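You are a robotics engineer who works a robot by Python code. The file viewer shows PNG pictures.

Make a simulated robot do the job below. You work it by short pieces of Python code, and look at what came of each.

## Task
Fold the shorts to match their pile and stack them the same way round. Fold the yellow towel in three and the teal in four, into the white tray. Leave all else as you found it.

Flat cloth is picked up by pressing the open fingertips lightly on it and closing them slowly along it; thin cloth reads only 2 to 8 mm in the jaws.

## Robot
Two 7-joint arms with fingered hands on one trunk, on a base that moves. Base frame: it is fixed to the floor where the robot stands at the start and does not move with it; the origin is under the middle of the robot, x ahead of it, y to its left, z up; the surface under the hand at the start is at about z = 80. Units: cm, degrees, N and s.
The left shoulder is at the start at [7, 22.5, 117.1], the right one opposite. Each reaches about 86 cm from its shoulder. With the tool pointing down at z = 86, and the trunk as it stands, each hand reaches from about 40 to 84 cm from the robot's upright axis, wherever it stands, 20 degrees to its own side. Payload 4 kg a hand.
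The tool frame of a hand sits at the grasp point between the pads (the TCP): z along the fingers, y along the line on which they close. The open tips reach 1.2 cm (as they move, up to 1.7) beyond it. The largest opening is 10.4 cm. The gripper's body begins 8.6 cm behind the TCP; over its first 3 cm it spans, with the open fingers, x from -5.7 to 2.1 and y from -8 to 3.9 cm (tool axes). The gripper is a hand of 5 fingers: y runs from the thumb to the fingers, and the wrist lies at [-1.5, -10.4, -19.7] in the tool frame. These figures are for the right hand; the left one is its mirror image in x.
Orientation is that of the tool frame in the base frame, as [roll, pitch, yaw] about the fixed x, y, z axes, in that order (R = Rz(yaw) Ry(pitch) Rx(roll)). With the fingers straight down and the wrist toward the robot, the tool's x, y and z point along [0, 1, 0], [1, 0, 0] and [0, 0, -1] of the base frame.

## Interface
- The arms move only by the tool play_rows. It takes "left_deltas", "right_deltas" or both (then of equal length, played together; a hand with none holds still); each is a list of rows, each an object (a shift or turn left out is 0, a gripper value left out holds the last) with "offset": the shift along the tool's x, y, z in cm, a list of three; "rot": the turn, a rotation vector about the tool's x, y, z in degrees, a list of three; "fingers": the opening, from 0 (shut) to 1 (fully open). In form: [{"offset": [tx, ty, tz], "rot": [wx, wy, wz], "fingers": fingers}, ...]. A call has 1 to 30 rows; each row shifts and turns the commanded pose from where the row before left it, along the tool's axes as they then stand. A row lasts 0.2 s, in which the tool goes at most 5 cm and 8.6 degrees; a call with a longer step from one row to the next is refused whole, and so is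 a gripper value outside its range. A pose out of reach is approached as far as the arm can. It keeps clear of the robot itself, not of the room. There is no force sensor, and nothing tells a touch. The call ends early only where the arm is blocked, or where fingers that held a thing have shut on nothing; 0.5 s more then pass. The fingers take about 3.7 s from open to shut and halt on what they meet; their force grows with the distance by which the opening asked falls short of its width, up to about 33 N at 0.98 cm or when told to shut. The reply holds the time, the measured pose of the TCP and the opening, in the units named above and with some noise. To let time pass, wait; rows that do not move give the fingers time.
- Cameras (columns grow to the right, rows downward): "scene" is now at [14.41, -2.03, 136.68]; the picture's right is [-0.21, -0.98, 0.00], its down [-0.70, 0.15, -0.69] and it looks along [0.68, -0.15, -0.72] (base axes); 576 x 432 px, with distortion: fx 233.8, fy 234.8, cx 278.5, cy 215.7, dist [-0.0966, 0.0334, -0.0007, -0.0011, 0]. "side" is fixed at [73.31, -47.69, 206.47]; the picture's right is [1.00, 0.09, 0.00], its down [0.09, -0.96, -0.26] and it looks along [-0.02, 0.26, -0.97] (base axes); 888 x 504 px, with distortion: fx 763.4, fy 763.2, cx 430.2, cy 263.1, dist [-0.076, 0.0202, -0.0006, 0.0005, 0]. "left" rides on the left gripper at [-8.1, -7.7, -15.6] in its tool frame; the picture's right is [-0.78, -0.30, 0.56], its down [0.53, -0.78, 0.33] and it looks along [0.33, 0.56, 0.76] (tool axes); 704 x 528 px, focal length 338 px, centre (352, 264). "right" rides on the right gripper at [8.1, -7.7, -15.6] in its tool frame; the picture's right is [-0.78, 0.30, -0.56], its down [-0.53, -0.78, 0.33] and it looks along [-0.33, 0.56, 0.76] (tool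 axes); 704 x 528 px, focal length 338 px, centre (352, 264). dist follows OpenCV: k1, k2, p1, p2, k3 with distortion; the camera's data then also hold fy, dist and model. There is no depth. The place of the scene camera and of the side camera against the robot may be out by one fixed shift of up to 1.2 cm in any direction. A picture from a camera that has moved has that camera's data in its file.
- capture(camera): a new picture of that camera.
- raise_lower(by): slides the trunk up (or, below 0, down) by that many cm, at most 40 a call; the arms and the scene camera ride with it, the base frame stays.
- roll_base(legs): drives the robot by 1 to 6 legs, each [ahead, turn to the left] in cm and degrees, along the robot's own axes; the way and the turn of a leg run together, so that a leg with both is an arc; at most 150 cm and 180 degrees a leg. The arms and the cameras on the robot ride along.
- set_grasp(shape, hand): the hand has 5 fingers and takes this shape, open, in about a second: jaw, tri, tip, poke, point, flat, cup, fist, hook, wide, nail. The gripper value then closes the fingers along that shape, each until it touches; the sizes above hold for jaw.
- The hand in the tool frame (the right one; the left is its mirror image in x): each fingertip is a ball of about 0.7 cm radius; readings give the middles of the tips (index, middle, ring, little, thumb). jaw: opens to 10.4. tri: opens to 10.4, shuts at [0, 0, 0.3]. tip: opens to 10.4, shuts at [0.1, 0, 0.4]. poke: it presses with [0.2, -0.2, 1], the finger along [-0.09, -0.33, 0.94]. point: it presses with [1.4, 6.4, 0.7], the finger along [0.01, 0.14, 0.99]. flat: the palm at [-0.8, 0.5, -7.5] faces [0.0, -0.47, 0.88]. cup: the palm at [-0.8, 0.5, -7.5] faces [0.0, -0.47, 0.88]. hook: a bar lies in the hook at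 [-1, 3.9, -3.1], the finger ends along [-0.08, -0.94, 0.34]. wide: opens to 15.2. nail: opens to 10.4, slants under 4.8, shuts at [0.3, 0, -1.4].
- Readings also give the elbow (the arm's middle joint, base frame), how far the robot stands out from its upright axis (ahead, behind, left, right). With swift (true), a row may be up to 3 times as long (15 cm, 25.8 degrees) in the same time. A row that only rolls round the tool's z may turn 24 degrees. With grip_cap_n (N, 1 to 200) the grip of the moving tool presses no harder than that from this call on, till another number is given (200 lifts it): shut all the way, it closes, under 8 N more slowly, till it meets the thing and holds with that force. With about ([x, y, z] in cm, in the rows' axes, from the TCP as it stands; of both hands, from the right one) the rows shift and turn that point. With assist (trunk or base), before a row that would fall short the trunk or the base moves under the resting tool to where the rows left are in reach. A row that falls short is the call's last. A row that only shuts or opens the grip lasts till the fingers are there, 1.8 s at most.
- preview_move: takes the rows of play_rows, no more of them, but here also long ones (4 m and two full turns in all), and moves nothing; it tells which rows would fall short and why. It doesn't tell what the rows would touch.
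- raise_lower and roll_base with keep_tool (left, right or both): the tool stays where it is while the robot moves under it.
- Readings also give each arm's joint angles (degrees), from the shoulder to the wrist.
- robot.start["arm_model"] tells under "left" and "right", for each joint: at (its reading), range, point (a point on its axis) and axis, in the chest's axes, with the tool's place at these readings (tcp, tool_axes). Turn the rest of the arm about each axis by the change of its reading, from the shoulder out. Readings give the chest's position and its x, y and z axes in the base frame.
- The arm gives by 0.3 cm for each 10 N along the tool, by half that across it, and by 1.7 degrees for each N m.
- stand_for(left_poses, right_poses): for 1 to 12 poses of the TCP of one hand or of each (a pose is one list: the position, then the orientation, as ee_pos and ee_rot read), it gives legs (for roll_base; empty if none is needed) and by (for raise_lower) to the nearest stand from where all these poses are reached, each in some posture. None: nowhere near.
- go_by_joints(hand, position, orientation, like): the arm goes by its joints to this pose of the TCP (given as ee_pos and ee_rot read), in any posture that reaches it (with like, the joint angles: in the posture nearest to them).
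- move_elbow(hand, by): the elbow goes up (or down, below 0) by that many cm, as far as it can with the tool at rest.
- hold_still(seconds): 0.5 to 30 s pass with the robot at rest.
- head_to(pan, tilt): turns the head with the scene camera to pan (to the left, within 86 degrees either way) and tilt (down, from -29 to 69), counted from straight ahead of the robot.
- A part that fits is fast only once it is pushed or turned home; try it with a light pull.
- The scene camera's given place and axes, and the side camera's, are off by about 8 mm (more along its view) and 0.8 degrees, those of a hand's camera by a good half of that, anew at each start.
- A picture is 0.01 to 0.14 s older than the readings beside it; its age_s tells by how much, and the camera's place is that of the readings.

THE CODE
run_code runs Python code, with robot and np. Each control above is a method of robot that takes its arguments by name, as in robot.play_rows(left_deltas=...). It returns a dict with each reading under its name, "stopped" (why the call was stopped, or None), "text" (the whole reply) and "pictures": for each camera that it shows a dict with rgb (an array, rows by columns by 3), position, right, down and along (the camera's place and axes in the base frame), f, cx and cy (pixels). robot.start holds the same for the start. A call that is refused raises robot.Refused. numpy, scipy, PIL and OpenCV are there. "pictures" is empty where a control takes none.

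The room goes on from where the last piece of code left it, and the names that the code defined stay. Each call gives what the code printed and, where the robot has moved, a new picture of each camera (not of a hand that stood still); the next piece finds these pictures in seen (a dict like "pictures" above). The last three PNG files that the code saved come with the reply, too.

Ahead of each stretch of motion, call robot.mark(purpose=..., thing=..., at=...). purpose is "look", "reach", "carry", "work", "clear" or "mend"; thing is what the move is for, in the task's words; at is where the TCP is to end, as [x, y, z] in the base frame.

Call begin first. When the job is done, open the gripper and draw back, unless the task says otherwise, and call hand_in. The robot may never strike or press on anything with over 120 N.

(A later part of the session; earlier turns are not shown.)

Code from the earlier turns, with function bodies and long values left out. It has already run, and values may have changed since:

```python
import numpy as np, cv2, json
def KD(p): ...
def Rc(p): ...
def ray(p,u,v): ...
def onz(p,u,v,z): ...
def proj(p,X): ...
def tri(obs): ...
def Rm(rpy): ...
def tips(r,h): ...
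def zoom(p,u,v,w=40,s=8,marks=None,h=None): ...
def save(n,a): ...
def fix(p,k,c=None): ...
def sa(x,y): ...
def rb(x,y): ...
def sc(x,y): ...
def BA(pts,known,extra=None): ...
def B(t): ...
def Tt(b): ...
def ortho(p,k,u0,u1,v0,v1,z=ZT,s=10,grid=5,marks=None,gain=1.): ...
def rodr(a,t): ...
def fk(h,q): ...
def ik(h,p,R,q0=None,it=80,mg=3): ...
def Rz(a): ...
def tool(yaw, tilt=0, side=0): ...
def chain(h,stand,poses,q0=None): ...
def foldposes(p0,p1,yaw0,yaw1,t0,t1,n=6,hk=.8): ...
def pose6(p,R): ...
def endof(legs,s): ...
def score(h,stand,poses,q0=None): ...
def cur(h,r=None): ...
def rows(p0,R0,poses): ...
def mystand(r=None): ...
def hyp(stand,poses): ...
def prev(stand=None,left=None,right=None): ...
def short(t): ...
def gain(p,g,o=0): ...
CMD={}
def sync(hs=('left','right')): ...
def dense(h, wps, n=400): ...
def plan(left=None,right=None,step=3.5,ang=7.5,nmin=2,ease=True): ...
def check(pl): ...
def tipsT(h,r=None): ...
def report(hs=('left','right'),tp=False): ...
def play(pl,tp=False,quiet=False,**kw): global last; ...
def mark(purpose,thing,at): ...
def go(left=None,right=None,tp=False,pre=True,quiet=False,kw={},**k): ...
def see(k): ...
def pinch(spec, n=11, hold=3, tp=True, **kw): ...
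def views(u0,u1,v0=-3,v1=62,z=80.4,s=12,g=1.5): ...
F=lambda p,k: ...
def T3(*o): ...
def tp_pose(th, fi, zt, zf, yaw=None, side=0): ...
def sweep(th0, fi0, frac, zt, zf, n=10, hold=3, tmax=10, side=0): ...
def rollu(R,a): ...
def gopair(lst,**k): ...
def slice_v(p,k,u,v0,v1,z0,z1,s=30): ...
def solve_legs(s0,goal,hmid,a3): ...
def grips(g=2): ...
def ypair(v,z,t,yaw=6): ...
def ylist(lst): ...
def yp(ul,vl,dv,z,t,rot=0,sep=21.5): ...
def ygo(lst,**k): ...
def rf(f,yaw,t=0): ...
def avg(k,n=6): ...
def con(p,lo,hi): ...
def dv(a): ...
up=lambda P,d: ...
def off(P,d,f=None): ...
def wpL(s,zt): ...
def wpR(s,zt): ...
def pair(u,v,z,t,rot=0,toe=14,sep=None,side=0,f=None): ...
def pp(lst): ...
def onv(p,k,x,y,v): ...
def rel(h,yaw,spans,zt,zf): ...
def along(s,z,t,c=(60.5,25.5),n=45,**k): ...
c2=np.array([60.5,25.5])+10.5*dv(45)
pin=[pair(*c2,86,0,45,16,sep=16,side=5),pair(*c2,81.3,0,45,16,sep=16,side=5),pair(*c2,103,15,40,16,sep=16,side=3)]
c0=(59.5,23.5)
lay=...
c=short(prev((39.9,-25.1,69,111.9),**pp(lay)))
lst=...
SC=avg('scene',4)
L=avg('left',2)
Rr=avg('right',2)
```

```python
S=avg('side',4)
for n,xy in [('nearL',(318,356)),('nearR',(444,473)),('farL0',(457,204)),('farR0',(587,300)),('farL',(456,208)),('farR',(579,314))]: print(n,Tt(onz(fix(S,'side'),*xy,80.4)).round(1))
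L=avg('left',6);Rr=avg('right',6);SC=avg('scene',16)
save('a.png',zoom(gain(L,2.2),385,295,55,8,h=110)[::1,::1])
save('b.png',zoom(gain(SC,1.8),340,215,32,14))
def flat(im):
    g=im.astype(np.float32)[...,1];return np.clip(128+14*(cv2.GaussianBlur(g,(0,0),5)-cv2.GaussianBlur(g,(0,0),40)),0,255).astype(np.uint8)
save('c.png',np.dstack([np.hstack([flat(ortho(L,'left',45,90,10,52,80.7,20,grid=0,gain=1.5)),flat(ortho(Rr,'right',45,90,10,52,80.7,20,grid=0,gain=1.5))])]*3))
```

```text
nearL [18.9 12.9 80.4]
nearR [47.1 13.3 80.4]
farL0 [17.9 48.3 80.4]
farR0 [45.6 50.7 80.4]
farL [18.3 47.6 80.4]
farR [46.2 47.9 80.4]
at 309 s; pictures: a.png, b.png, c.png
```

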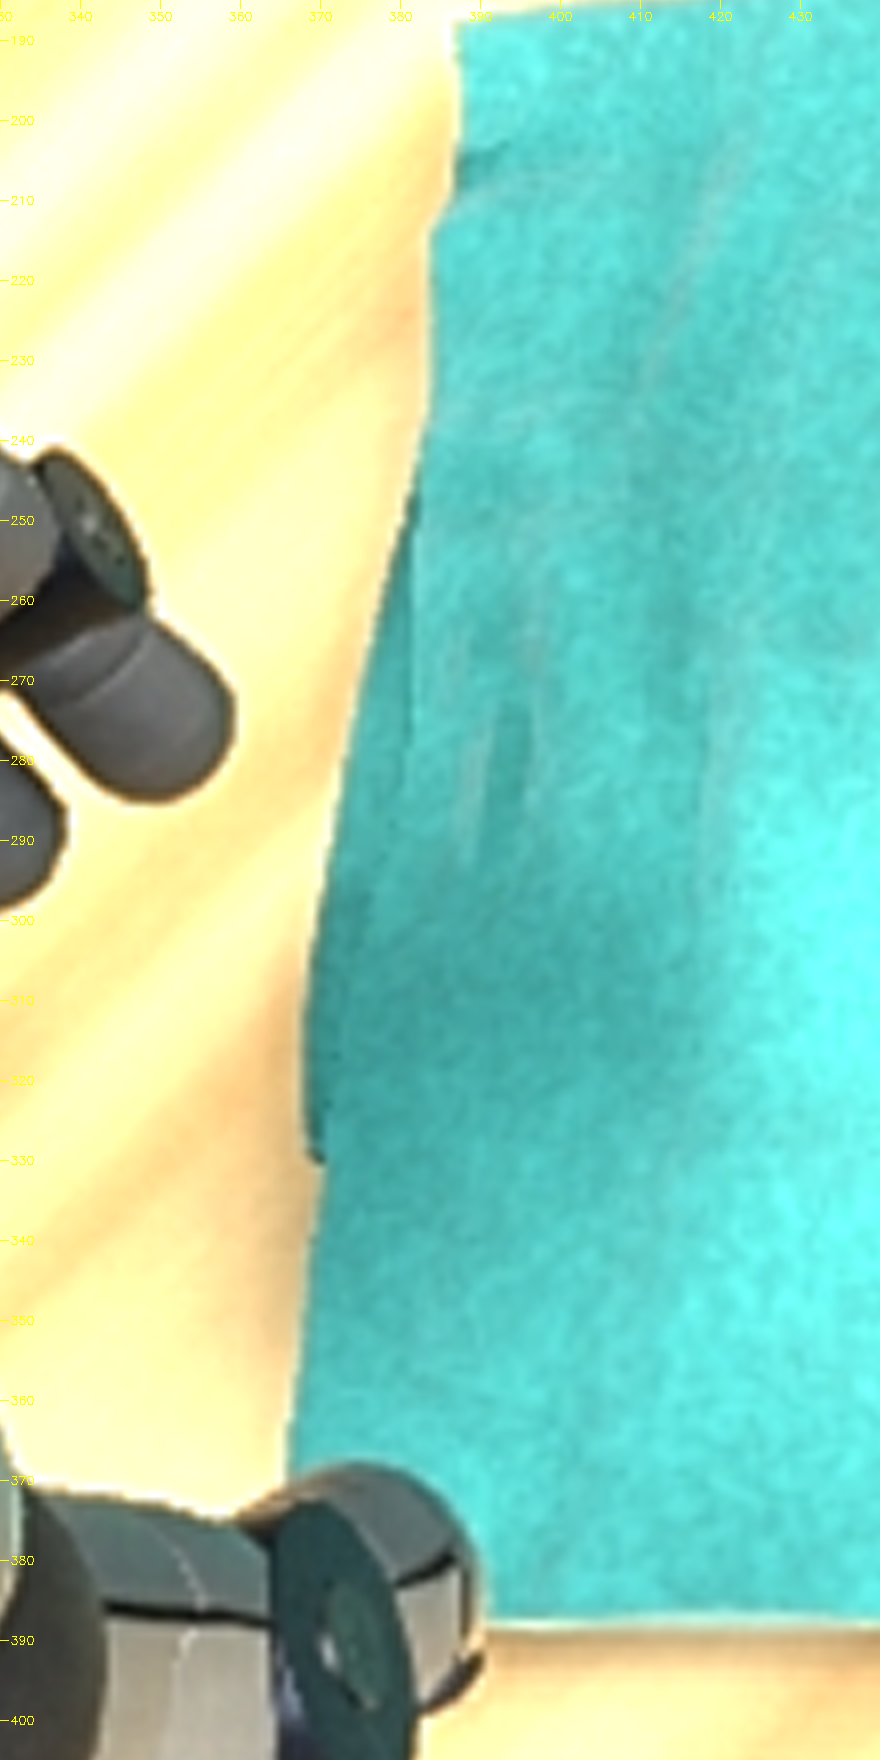

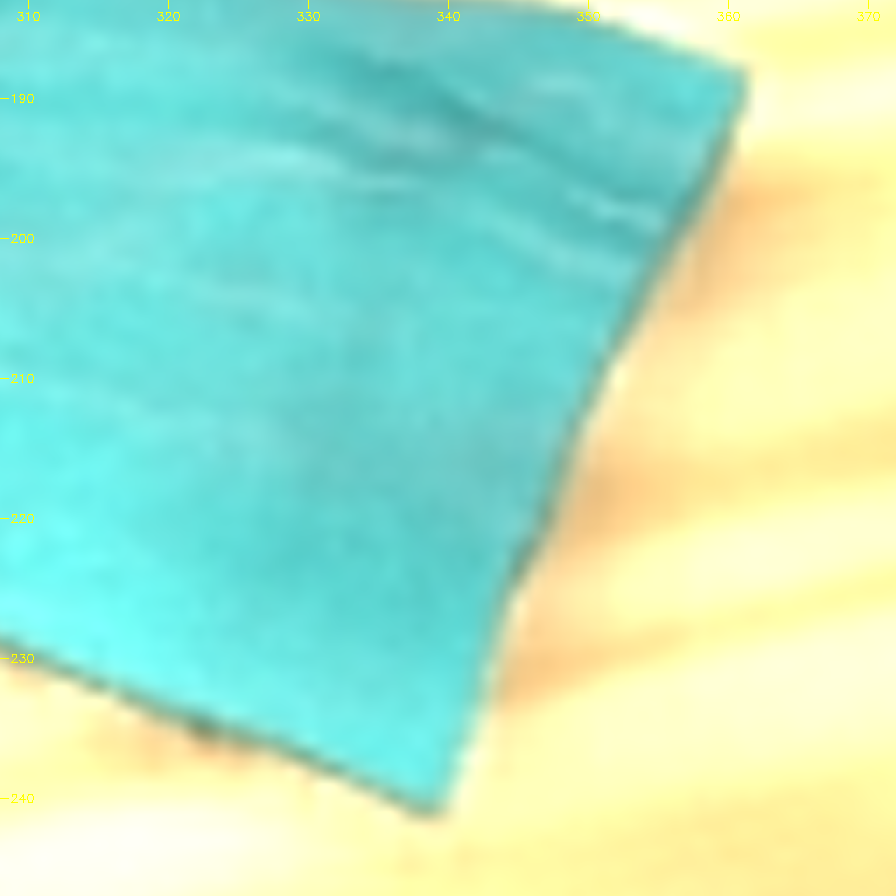

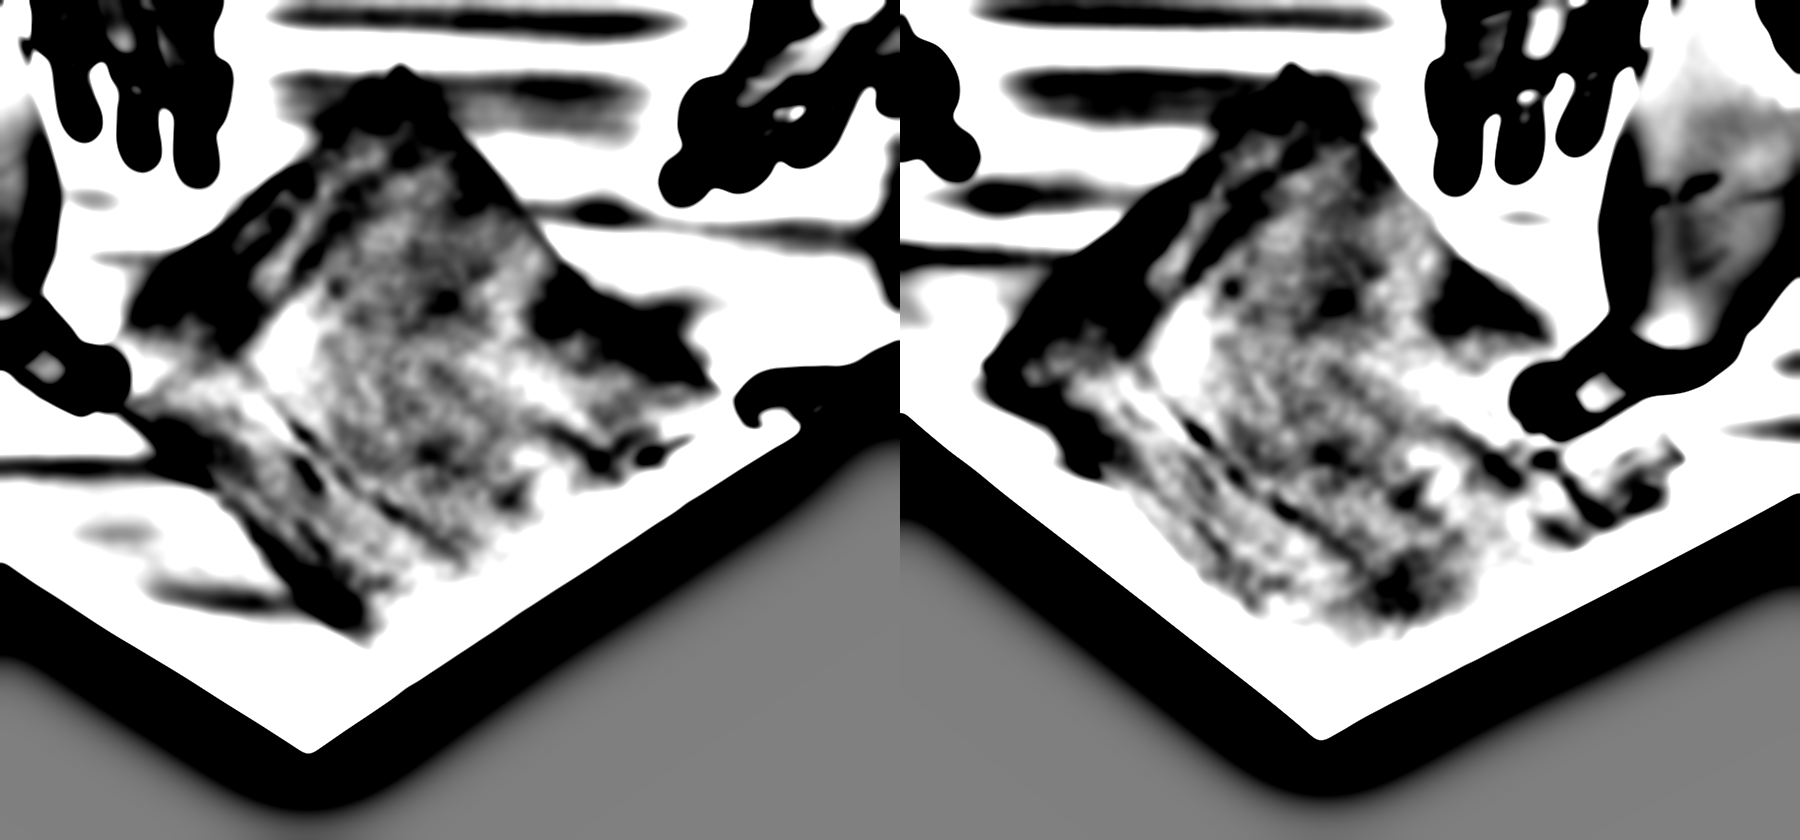

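```python
A=T3((L,'left',387,187.5),(Rr,'right',322,188),(S,'side',669,389),(SC,'scene',283.3,161));print('A',A)
Bc=T3((Rr,'right',77,147),(SC,'scene',246,203.5));print('B',Bc)
Cc=T3((Rr,'right',369,471),(SC,'scene',361.5,188));print('C',Cc)
D=Tt(onz(fix(SC,'scene'),339,241.3,80.3));E=Tt(onz(fix(L,'left'),369,330,80.3));F=Tt(onz(fix(SC,'scene'),345,224,80.3))
print(D.round(1),E.round(1),F.round(1))
n=lambda a,b:round(float(np.linalg.norm(a[:2]-b[:2])),1)
print('top L',n(A[0],Bc[0]),'top R',n(Cc[0],D),'bot L',n(A[0],E),'bot R',n(Cc[0],F),'w',n(A[0],Cc[0]),n(Bc[0],D))
save('a.png',zoom(gain(Rr,2.0),200,175,135,6,h=45))
save('b.png',zoom(gain(Rr,2.0),270,490,110,7,h=38))
save('c.png',zoom(gain(S,1.8),610,440,75,6,h=64))
```

```text
A (array([64.88, 47.93, 81.91]), [0.13, 0.18, 0.24, 0.1])
B (array([49.21, 33.7 , 80.9 ]), [0.02, 0.02])
C (array([83.52, 28.58, 82.25]), [0.11, 0.11])
[69.3 14.6 80.3] [52.6 37.7 80.3] [73.4 19.1 80.3]
top L 21.2 top R 19.9 bot L 15.9 bot R 13.9 w 26.9 27.8
at 309 s; pictures: a.png, b.png, c.png
```

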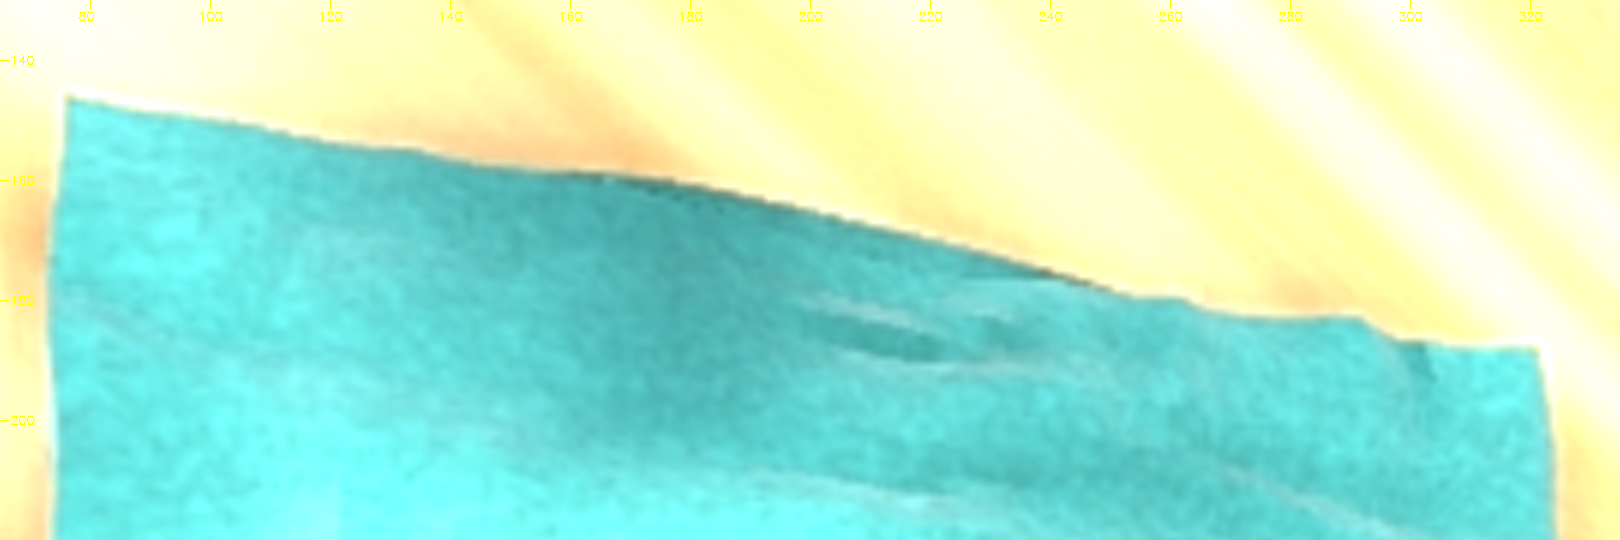

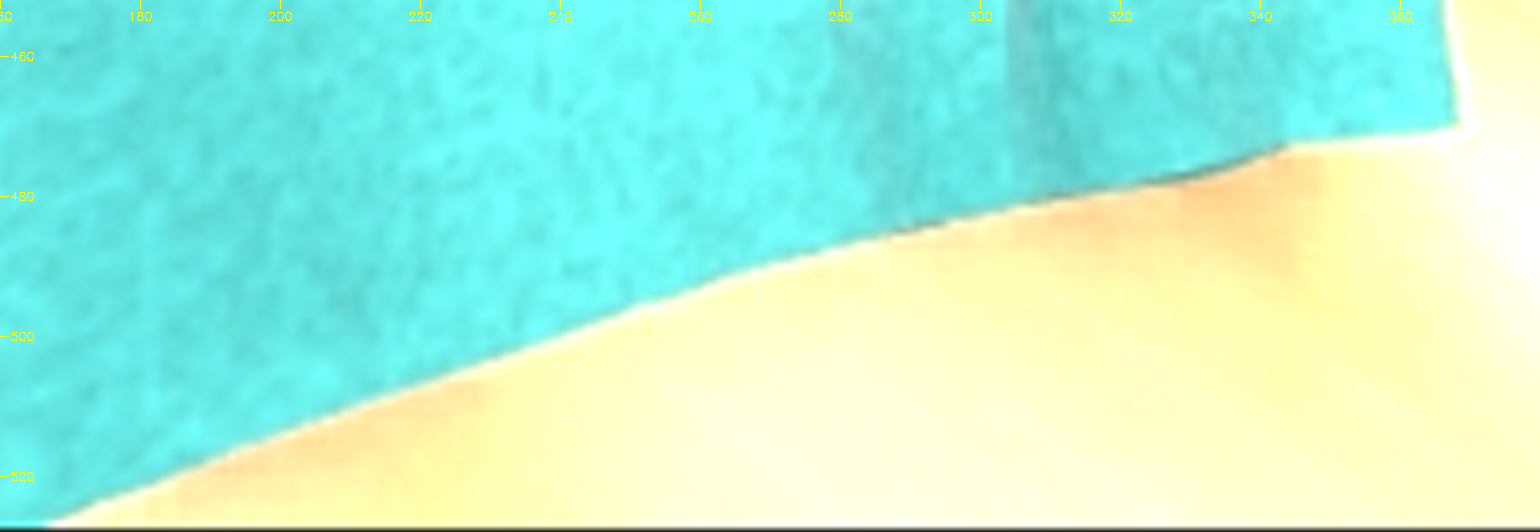

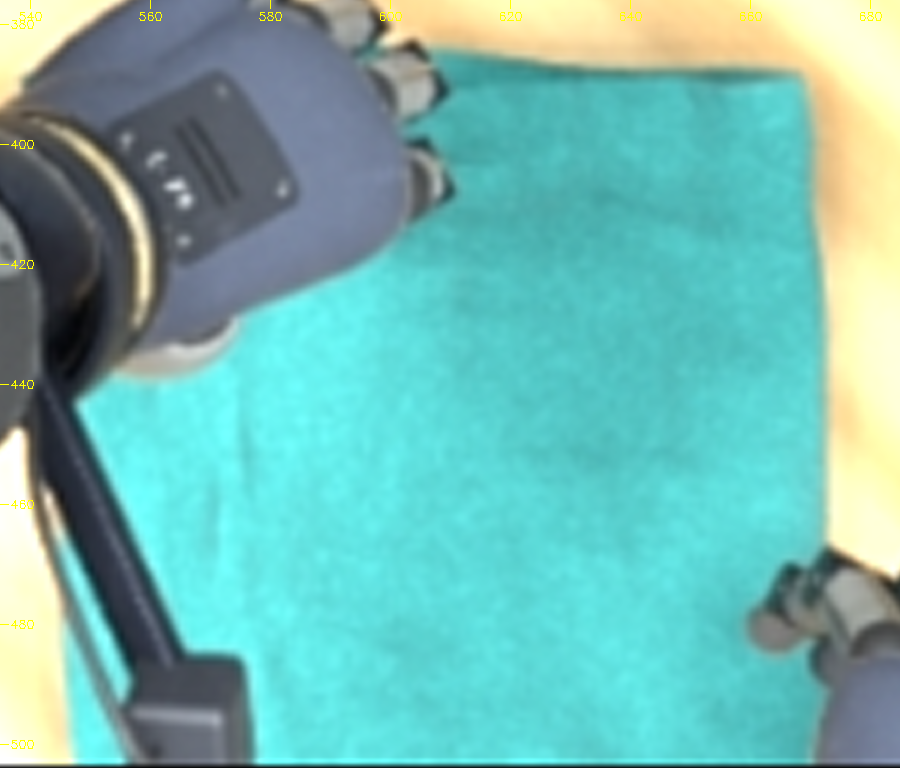

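```python
s0=mystand()[:3]
legs=solve_legs(s0,(92,-25.3,115),6,4);print(legs,[endof(legs[:i+1],s0).round(1) for i in range(3)])
mark('reach','teal towel',[67,32,94])
last=robot.roll_base(legs=legs);sync();print(last['stopped'],mystand());report()
print(last['left_joint angles'],last['right_joint angles'])
SC=avg('scene',12);L=avg('left',4);Rr=avg('right',4)
save('a.png',np.hstack([ortho(L,'left',45,90,10,52,80.7,20,gain=1.5),ortho(Rr,'right',45,90,10,52,80.7,20,gain=1.5)]))
save('b.png',zoom(gain(SC,1.6),305,200,70,9,h=50))
```

```text
[[-17.083871668784415, -62.22369603937142], [63.745224618173744, 0.0], [4.0, 109.0]] [array([ 26.9, -34.9,   6. ]), array([ 90.3, -28.3,   6. ]), array([ 92. , -25.3, 115. ])]
None (np.float64(92.62423961019094), np.float64(-25.159996918746725), np.float64(117.78543116343502), np.float64(112.13))
left at [59.39 22.97 94.09] err [0. 0. 0.] rot err [0. 0. 0.] open 5.14 elbow [ 42. -11. 110.]
right at [70.91 35.46 94.06] err [0. 0. 0.] rot err [0. 0. 0.] open 5.14 elbow [111.  24. 116.]
[86.0, 31.8, -82.5, 104.3, 53.0, -82.7, 78.3] [99.6, 34.2, -102.2, 83.6, 93.7, -47.2, 16.2]
at 320 s; pictures: scene, right, left, side, a.png, b.png
```

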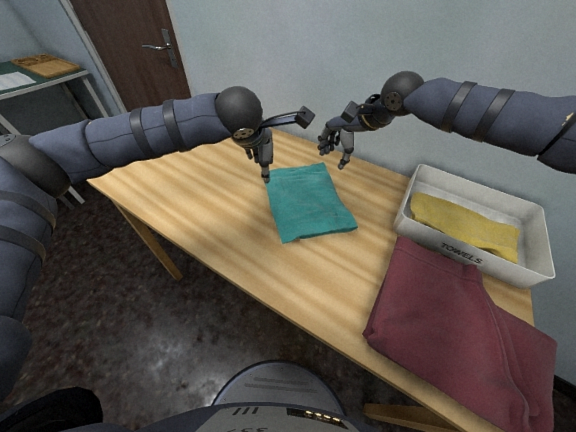

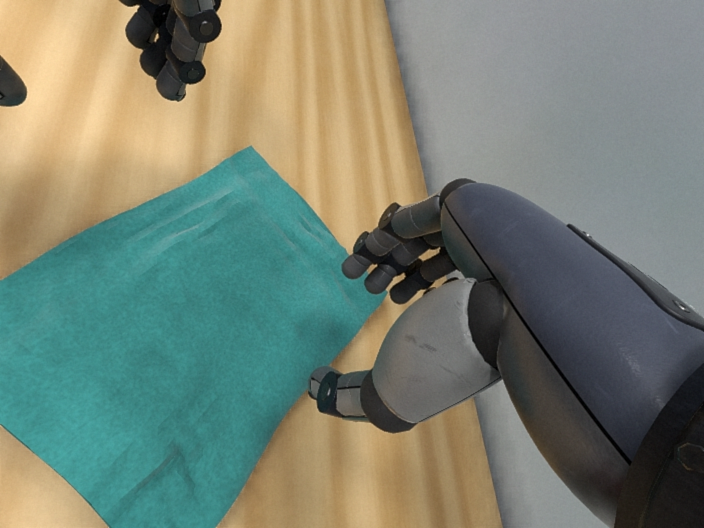

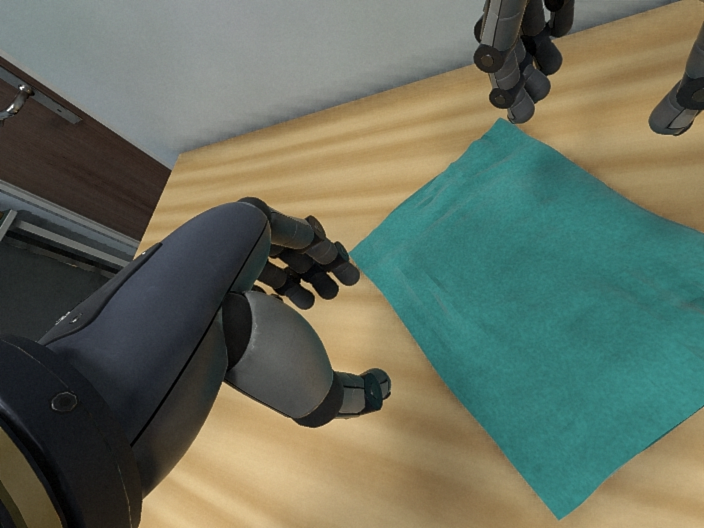

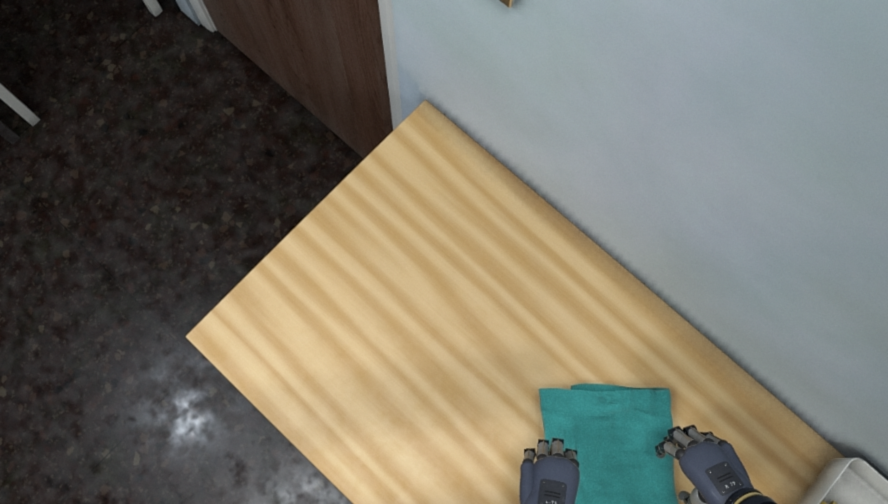

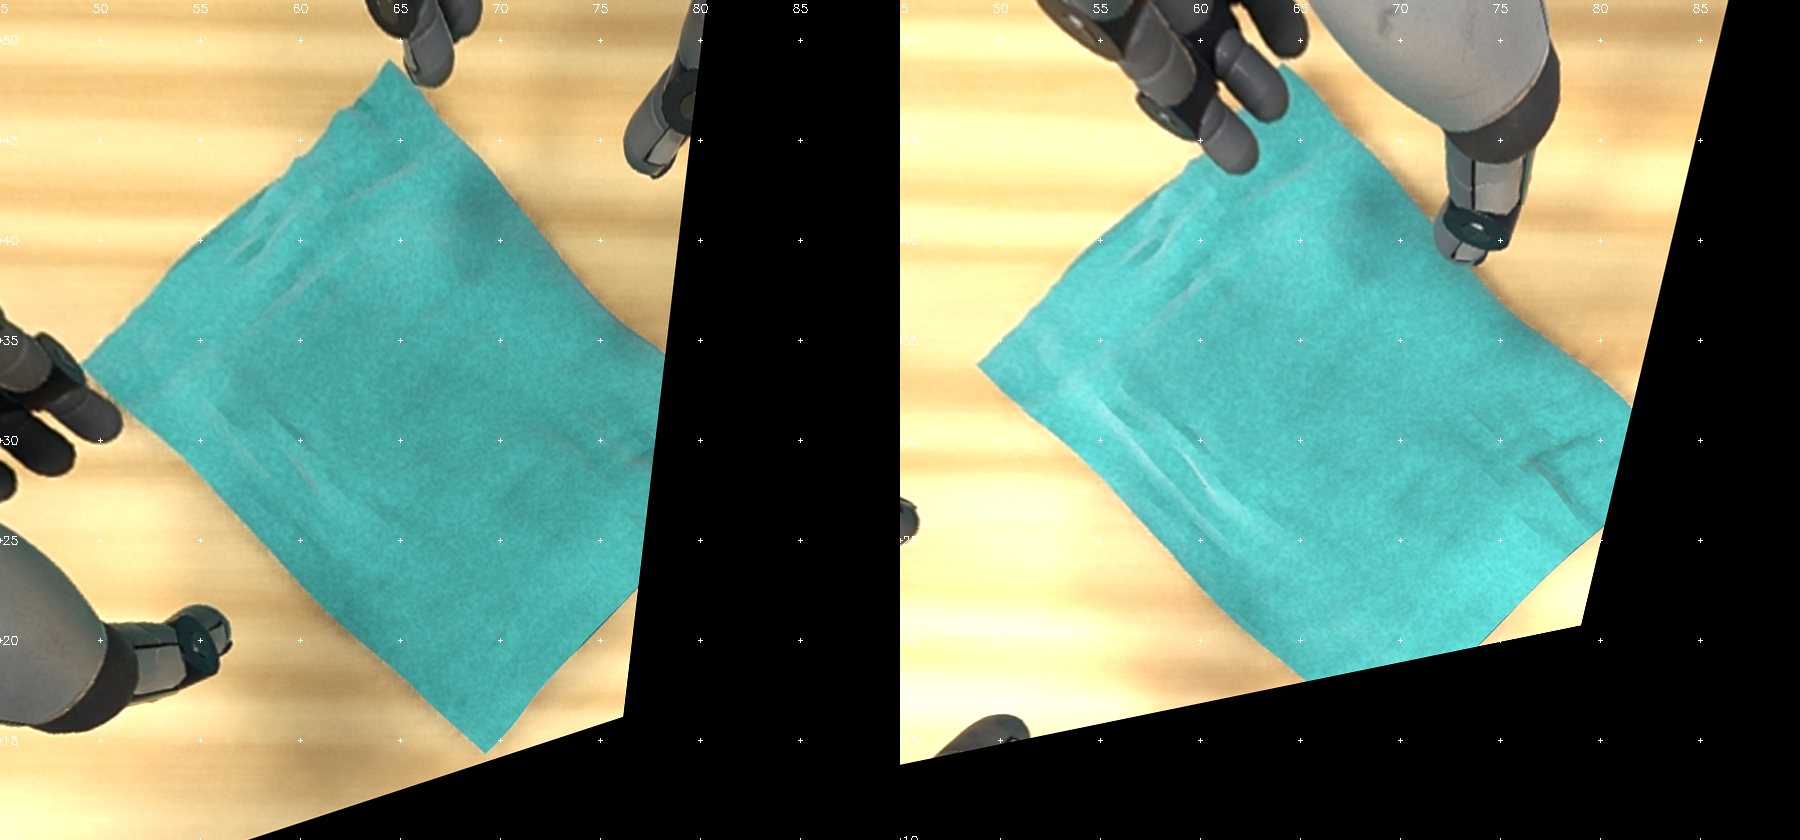

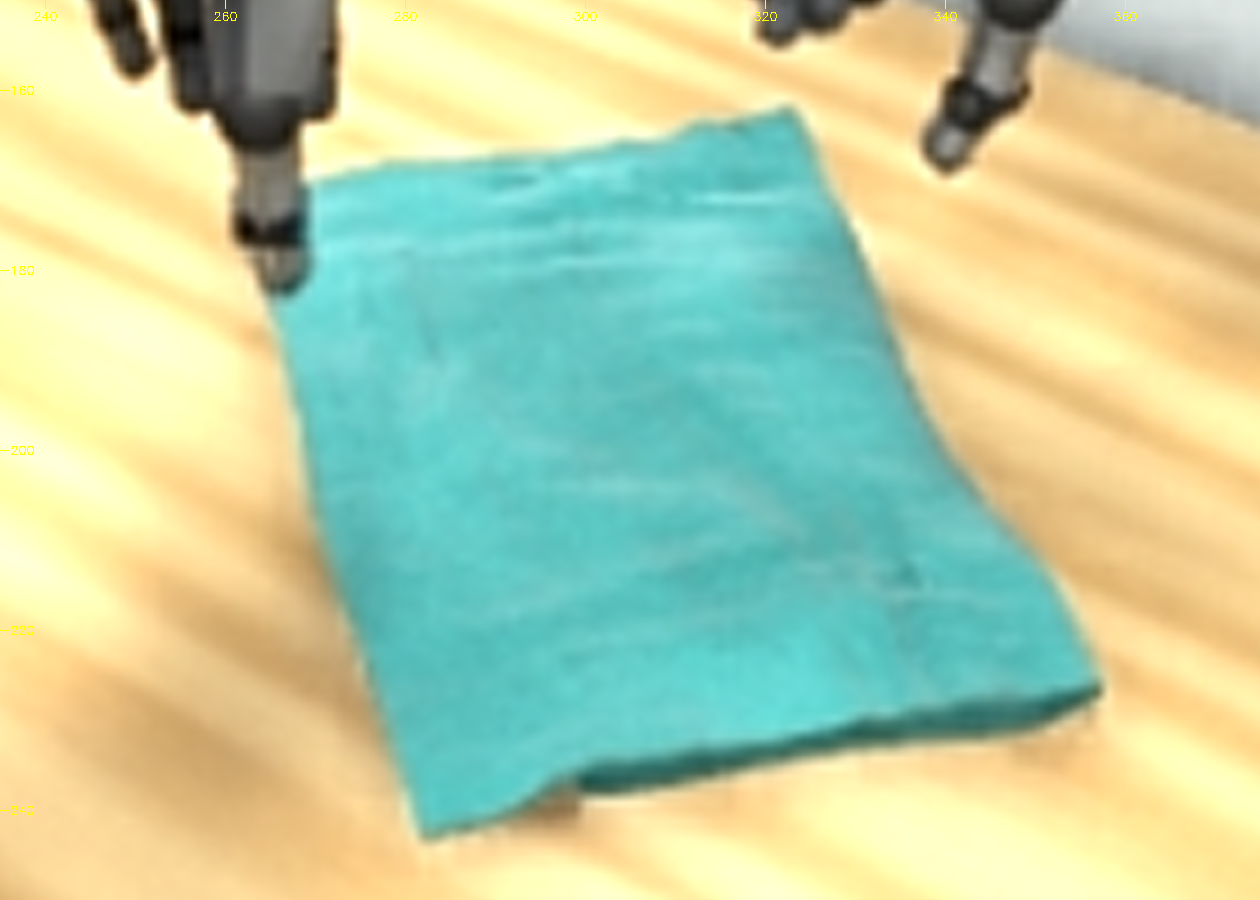

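```python
print(Tt(onz(fix(SC,'scene'),299.5,238.3,80.2)).round(1),Tt(onz(fix(SC,'scene'),282,243,80.3)).round(1),Tt(onz(fix(see('side'),'side'),571,385,80.5)).round(1))
M0=np.array([59.15,24.25]);ax=dv(43.3);SD=8.5;TOE=18
def grip_pts(s,h,span=8.2,lat=0):
    c=M0+s*ax+lat*dv(133.3);y=133.3+(TOE if h=='right' else -TOE)
    return c-span/2*dv(y),c+span/2*dv(y)
def grip_pose(s,h,zt=81.02,zf=81.2,**k): return tp_pose(*grip_pts(s,h,**k),zt,zf,side=SD if h=='right' else -SD)
P0=grip_pose(17.2,'right');P1=grip_pose(25.2,'right')
Lh=off(grip_pose(3,'left'),[0,0,8])
pl=plan(left=[Lh],right=[off(P0,[0,0,3]),P0],step=2.0);c=check(pl);print(c)
if 'short' not in c:
    mark('mend','teal towel',P1[0])
    if play(pl,tp=True):
        go(left=[off(grip_pose(9.5,'left'),[0,0,6])],right=[P1],step=0.9,tp=True)
SC=avg('scene',8);L=avg('left',3);Rr=avg('right',3);S=avg('side',3)
save('a.png',np.hstack([ortho(L,'left',48,93,13,57,80.7,20,gain=1.5),ortho(S,'side',48,93,13,57,80.7,20,gain=1.5)]))
save('b.png',zoom(gain(SC,1.6),325,200,70,9,h=50))
```

```text
[72.4 18.4 80.2] [69.4 14.8 80.3] [52.9 37.9 80.5]
every row is in reach
left at [61.3  26.27 89.47] err [ 0.01 -0.   -0.  ] rot err [-0.1 -0.  -0.3] open 6.55 elbow [ 43. -10. 107.]
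   tips [[60.32, 30.21, 89.37], [58.69, 29.53, 89.02], [57.06, 28.85, 89.26], [55.79, 27.92, 90.16], [63.04, 22.6, 88.95]] 
   tool [[-0.74, 3.98, 0.34], [1.06, 4.04, 0.42], [2.77, 4.12, -0.07], [4.16, 3.84, -1.2], [0.03, -4.08, 0.39]]
right at [71.69 36.14 81.77] err [-0.01  0.05  0.3 ] rot err [ 0.2  0.1 -0.1] open 6.53 elbow [111.  24. 110.]
   tips [[67.81, 37.52, 81.57], [68.68, 39.01, 81.35], [69.41, 40.49, 81.57], [70.1, 42.09, 82.51], [75.27, 34.22, 81.33]] 
   tool [[0.6, 4.05, 0.44], [-1.14, 4.0, 0.4], [-2.74, 4.08, -0.05], [-4.32, 4.28, -1.23], [-0.08, -4.08, 0.28]]
left at [65.99 30.68 87.51] err [-0.03 -0.05  0.04] rot err [-0.1 -0.  -0.2] open 6.55 elbow [ 47.  -5. 106.]
   tips [[65.01, 34.62, 87.41], [63.38, 33.94, 87.06], [61.75, 33.25, 87.3], [60.48, 32.32, 88.2], [67.74, 27.01, 86.99]] 
   tool [[-0.74, 3.98, 0.34], [1.06, 4.04, 0.42], [2.77, 4.12, -0.07], [4.16, 3.84, -1.2], [0.03, -4.08, 0.39]]
right at [77.35 41.55 81.8 ] err [-0.18 -0.02  0.33] rot err [0.1 0.2 0. ] open 6.72 elbow [115.  24. 108.]
   tips [[73.47, 42.92, 81.6], [74.24, 44.42, 81.43], [75.08, 45.98, 81.4], [75.75, 47.5, 82.53], [81.01, 39.51, 81.33]] 
   tool [[0.6, 4.05, 0.44], [-1.09, 4.08, 0.36], [-2.85, 4.1, 0.13], [-4.32, 4.28, -1.23], [-0.01, -4.21, 0.32]]
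at 325 s; pictures: scene, right, left, side, a.png, b.png
```

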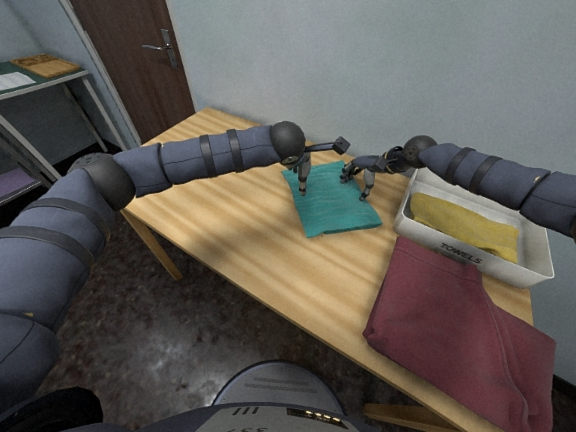

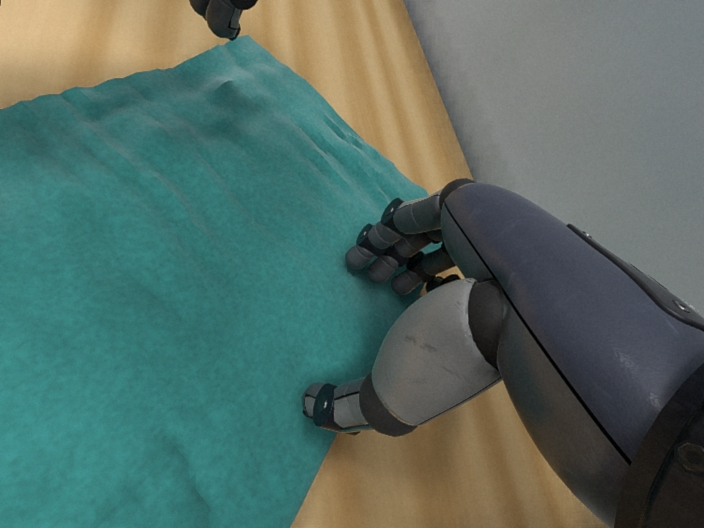

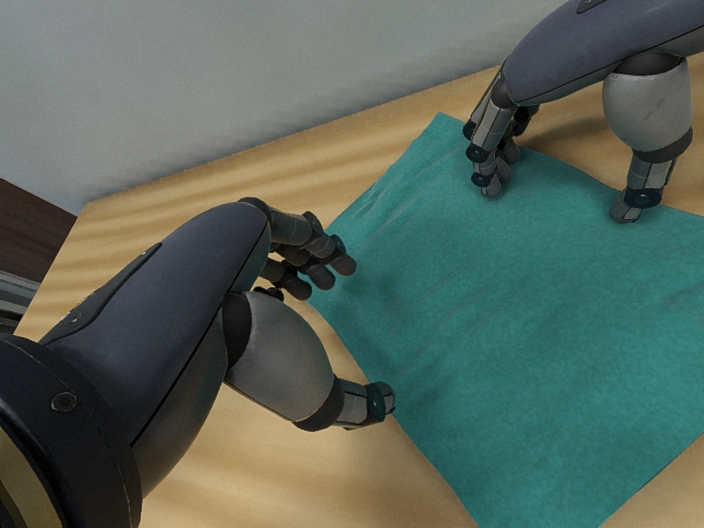

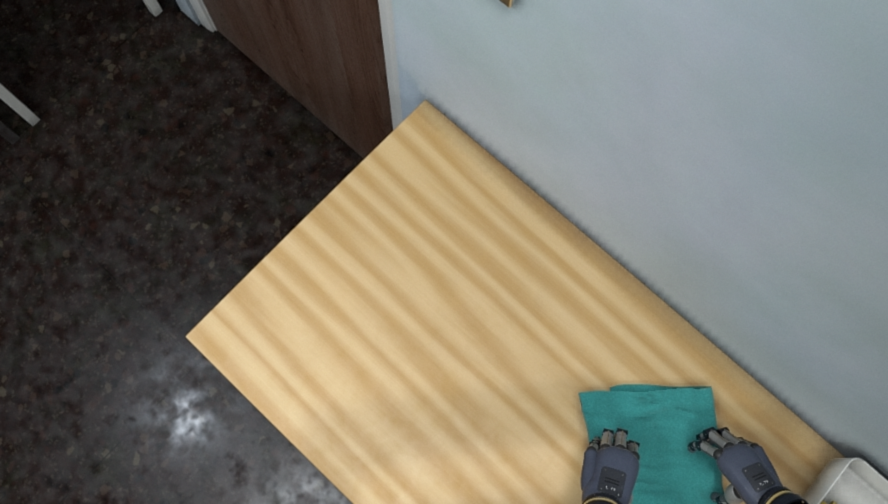

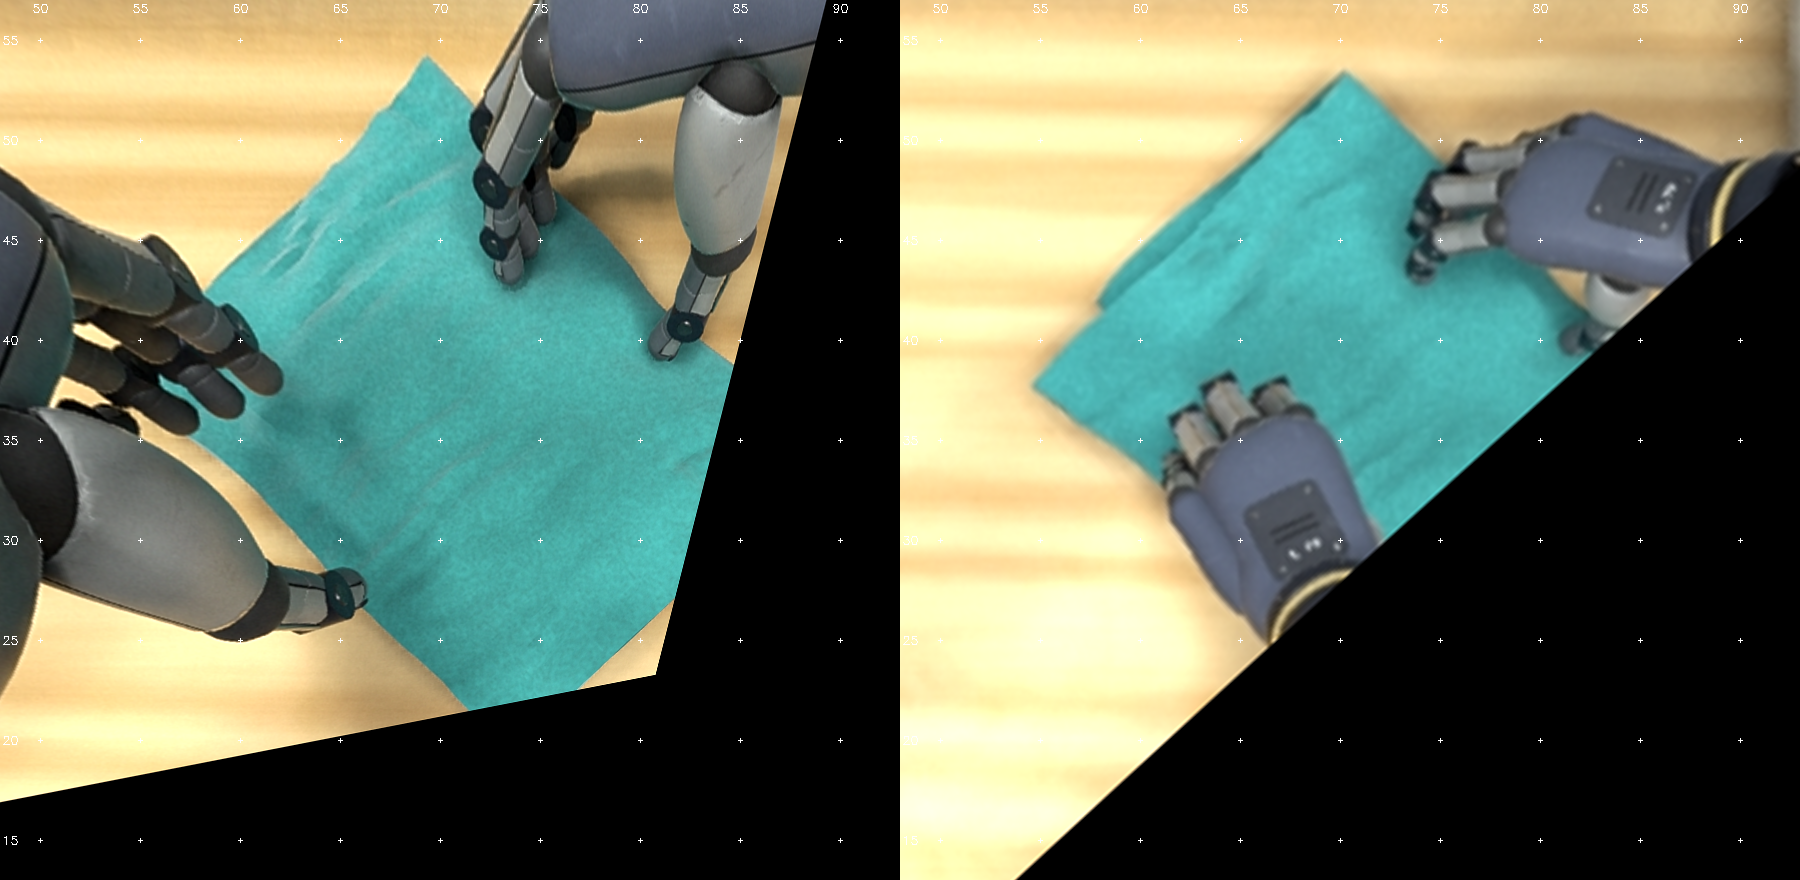

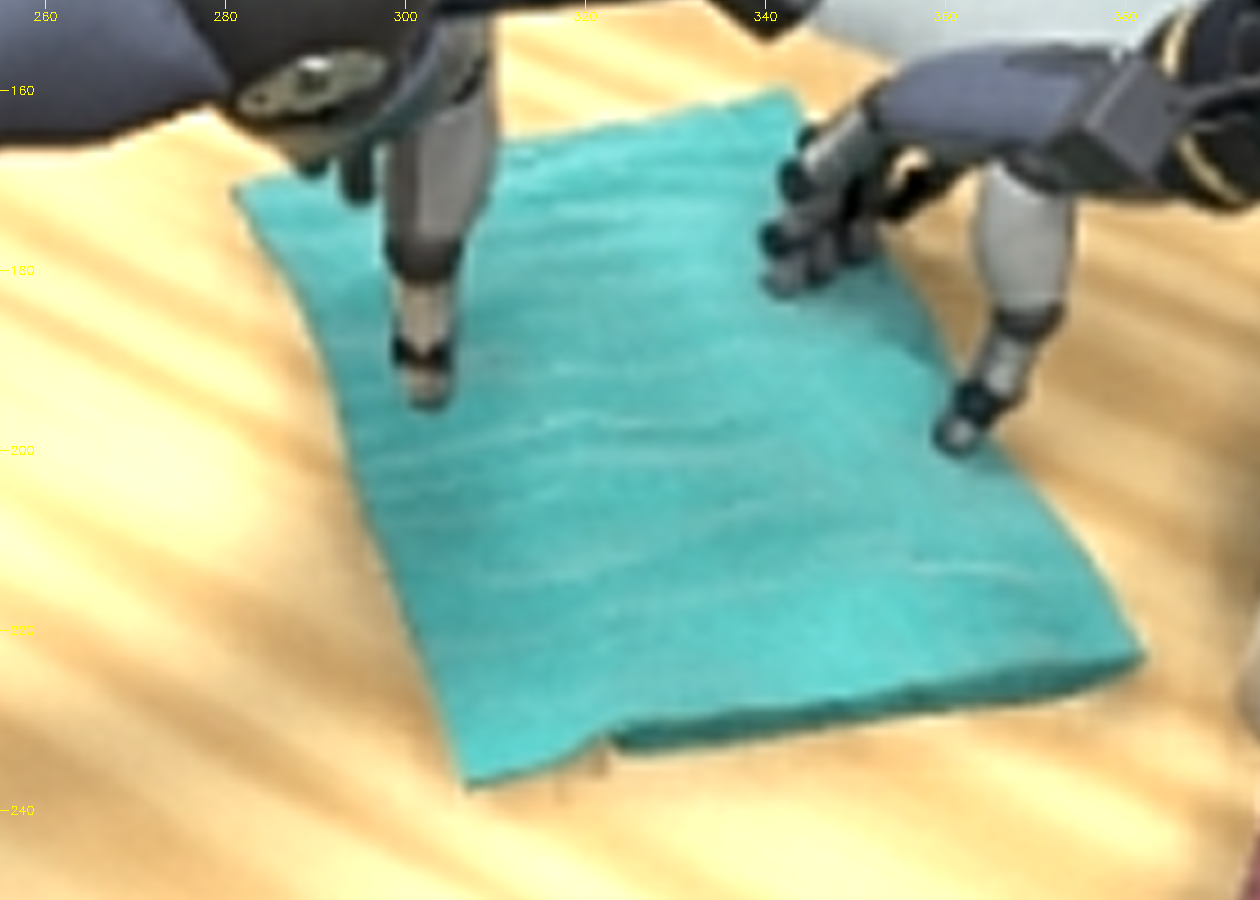

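```python
Bp=Tt(onz(fix(S,'side'),579.5,392.5,80.6));Dp=Tt(onz(fix(SC,'scene'),307,237.7,80.3))
Ep=Tt(onz(fix(S,'side'),610,388,80.4));Fp=Tt(onz(fix(SC,'scene'),322.8,232,80.9))
print(Bp.round(1),Dp.round(1),Ep.round(1),Fp.round(1))
e=(Bp-Dp)[:2];W=np.linalg.norm(e);e/=W;nrm=np.degrees(np.arctan2(e[1],e[0]))-90;print(W,nrm)
def face(c,z,t,d,sep,f=None,tr=None):
    # hands facing each other: left is the far one, right the near one; d = direction toward the fold
    a=np.r_[dv(d+90),0]*sep/2;c=np.array([c[0],c[1],z],float)
    return (c+a,tool(d,t,0),f),(c-a,tool(d+180,t if tr is None else tr,0),f)
nn=dv(nrm)
oL=Bp[:2]-2.6*e+0.3*nn;iL=oL+5.3*nn
oR=Dp[:2]+2.2*e+0.4*nn;iR=oR+5.2*nn
PL=tp_pose(oL,iL,80.8,81.1);PR=tp_pose(iR,oR,81.1,80.8)
print(oL,iL,oR,iR,np.linalg.norm(PL[0]-PR[0]))
save('a.png',np.hstack([ortho(L,'left',48,93,13,57,80.5,20,gain=1.5,marks=[oL,iL,oR,iR]),ortho(S,'side',48,93,13,57,80.5,20,gain=1.5,marks=[oL,iL,oR,iR])]))
plA=plan(left=[off(PL,[2,-2,5]),off(PL,[0,0,2.5]),PL],right=[(CMD['right'][0]+[0,0,3],CMD['right'][1]),off(PR,[0,0,3]),PR],step=2.5)
print(len(plA['left']),check(plA))
cc=np.array([66.8,23.4]);d30=dv(30)
seq=[(off(PL,[0,0,3]),off(PR,[0,0,3])),(PL,PR),face((66,28),98,12,40,23),face(cc-11*d30,118,28,30,23),face(cc+10*d30,95,10,30,23),face(cc-5.5*d30,82,0,30,23)]
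print(short(prev(None,**pp(seq))))
```

```text
[54.7 37.9 80.6] [74.  19.6 80.3] [58.  41.9 80.4] [76.8 23.  80.9]
26.515790872446694 46.524724933324705
[56.81167776 36.3012441 ] [60.45829766 40.14730225] [72.63900919 21.43244613] [76.21682494 25.20593715] 21.715879674978225
23 left hand would fall short: row 22 (row 22: the arm is stretched; short by 0.7 cm and 0.0 degrees; the last pose is in reach with the trunk moved by -
left hand would fall short: row 2 (row 2: the arm is stretched; short by 1.0 cm and 0.0 degrees; another posture of the arm reaches the last pose; wit
at 325 s; pictures: scene, side, a.png
```

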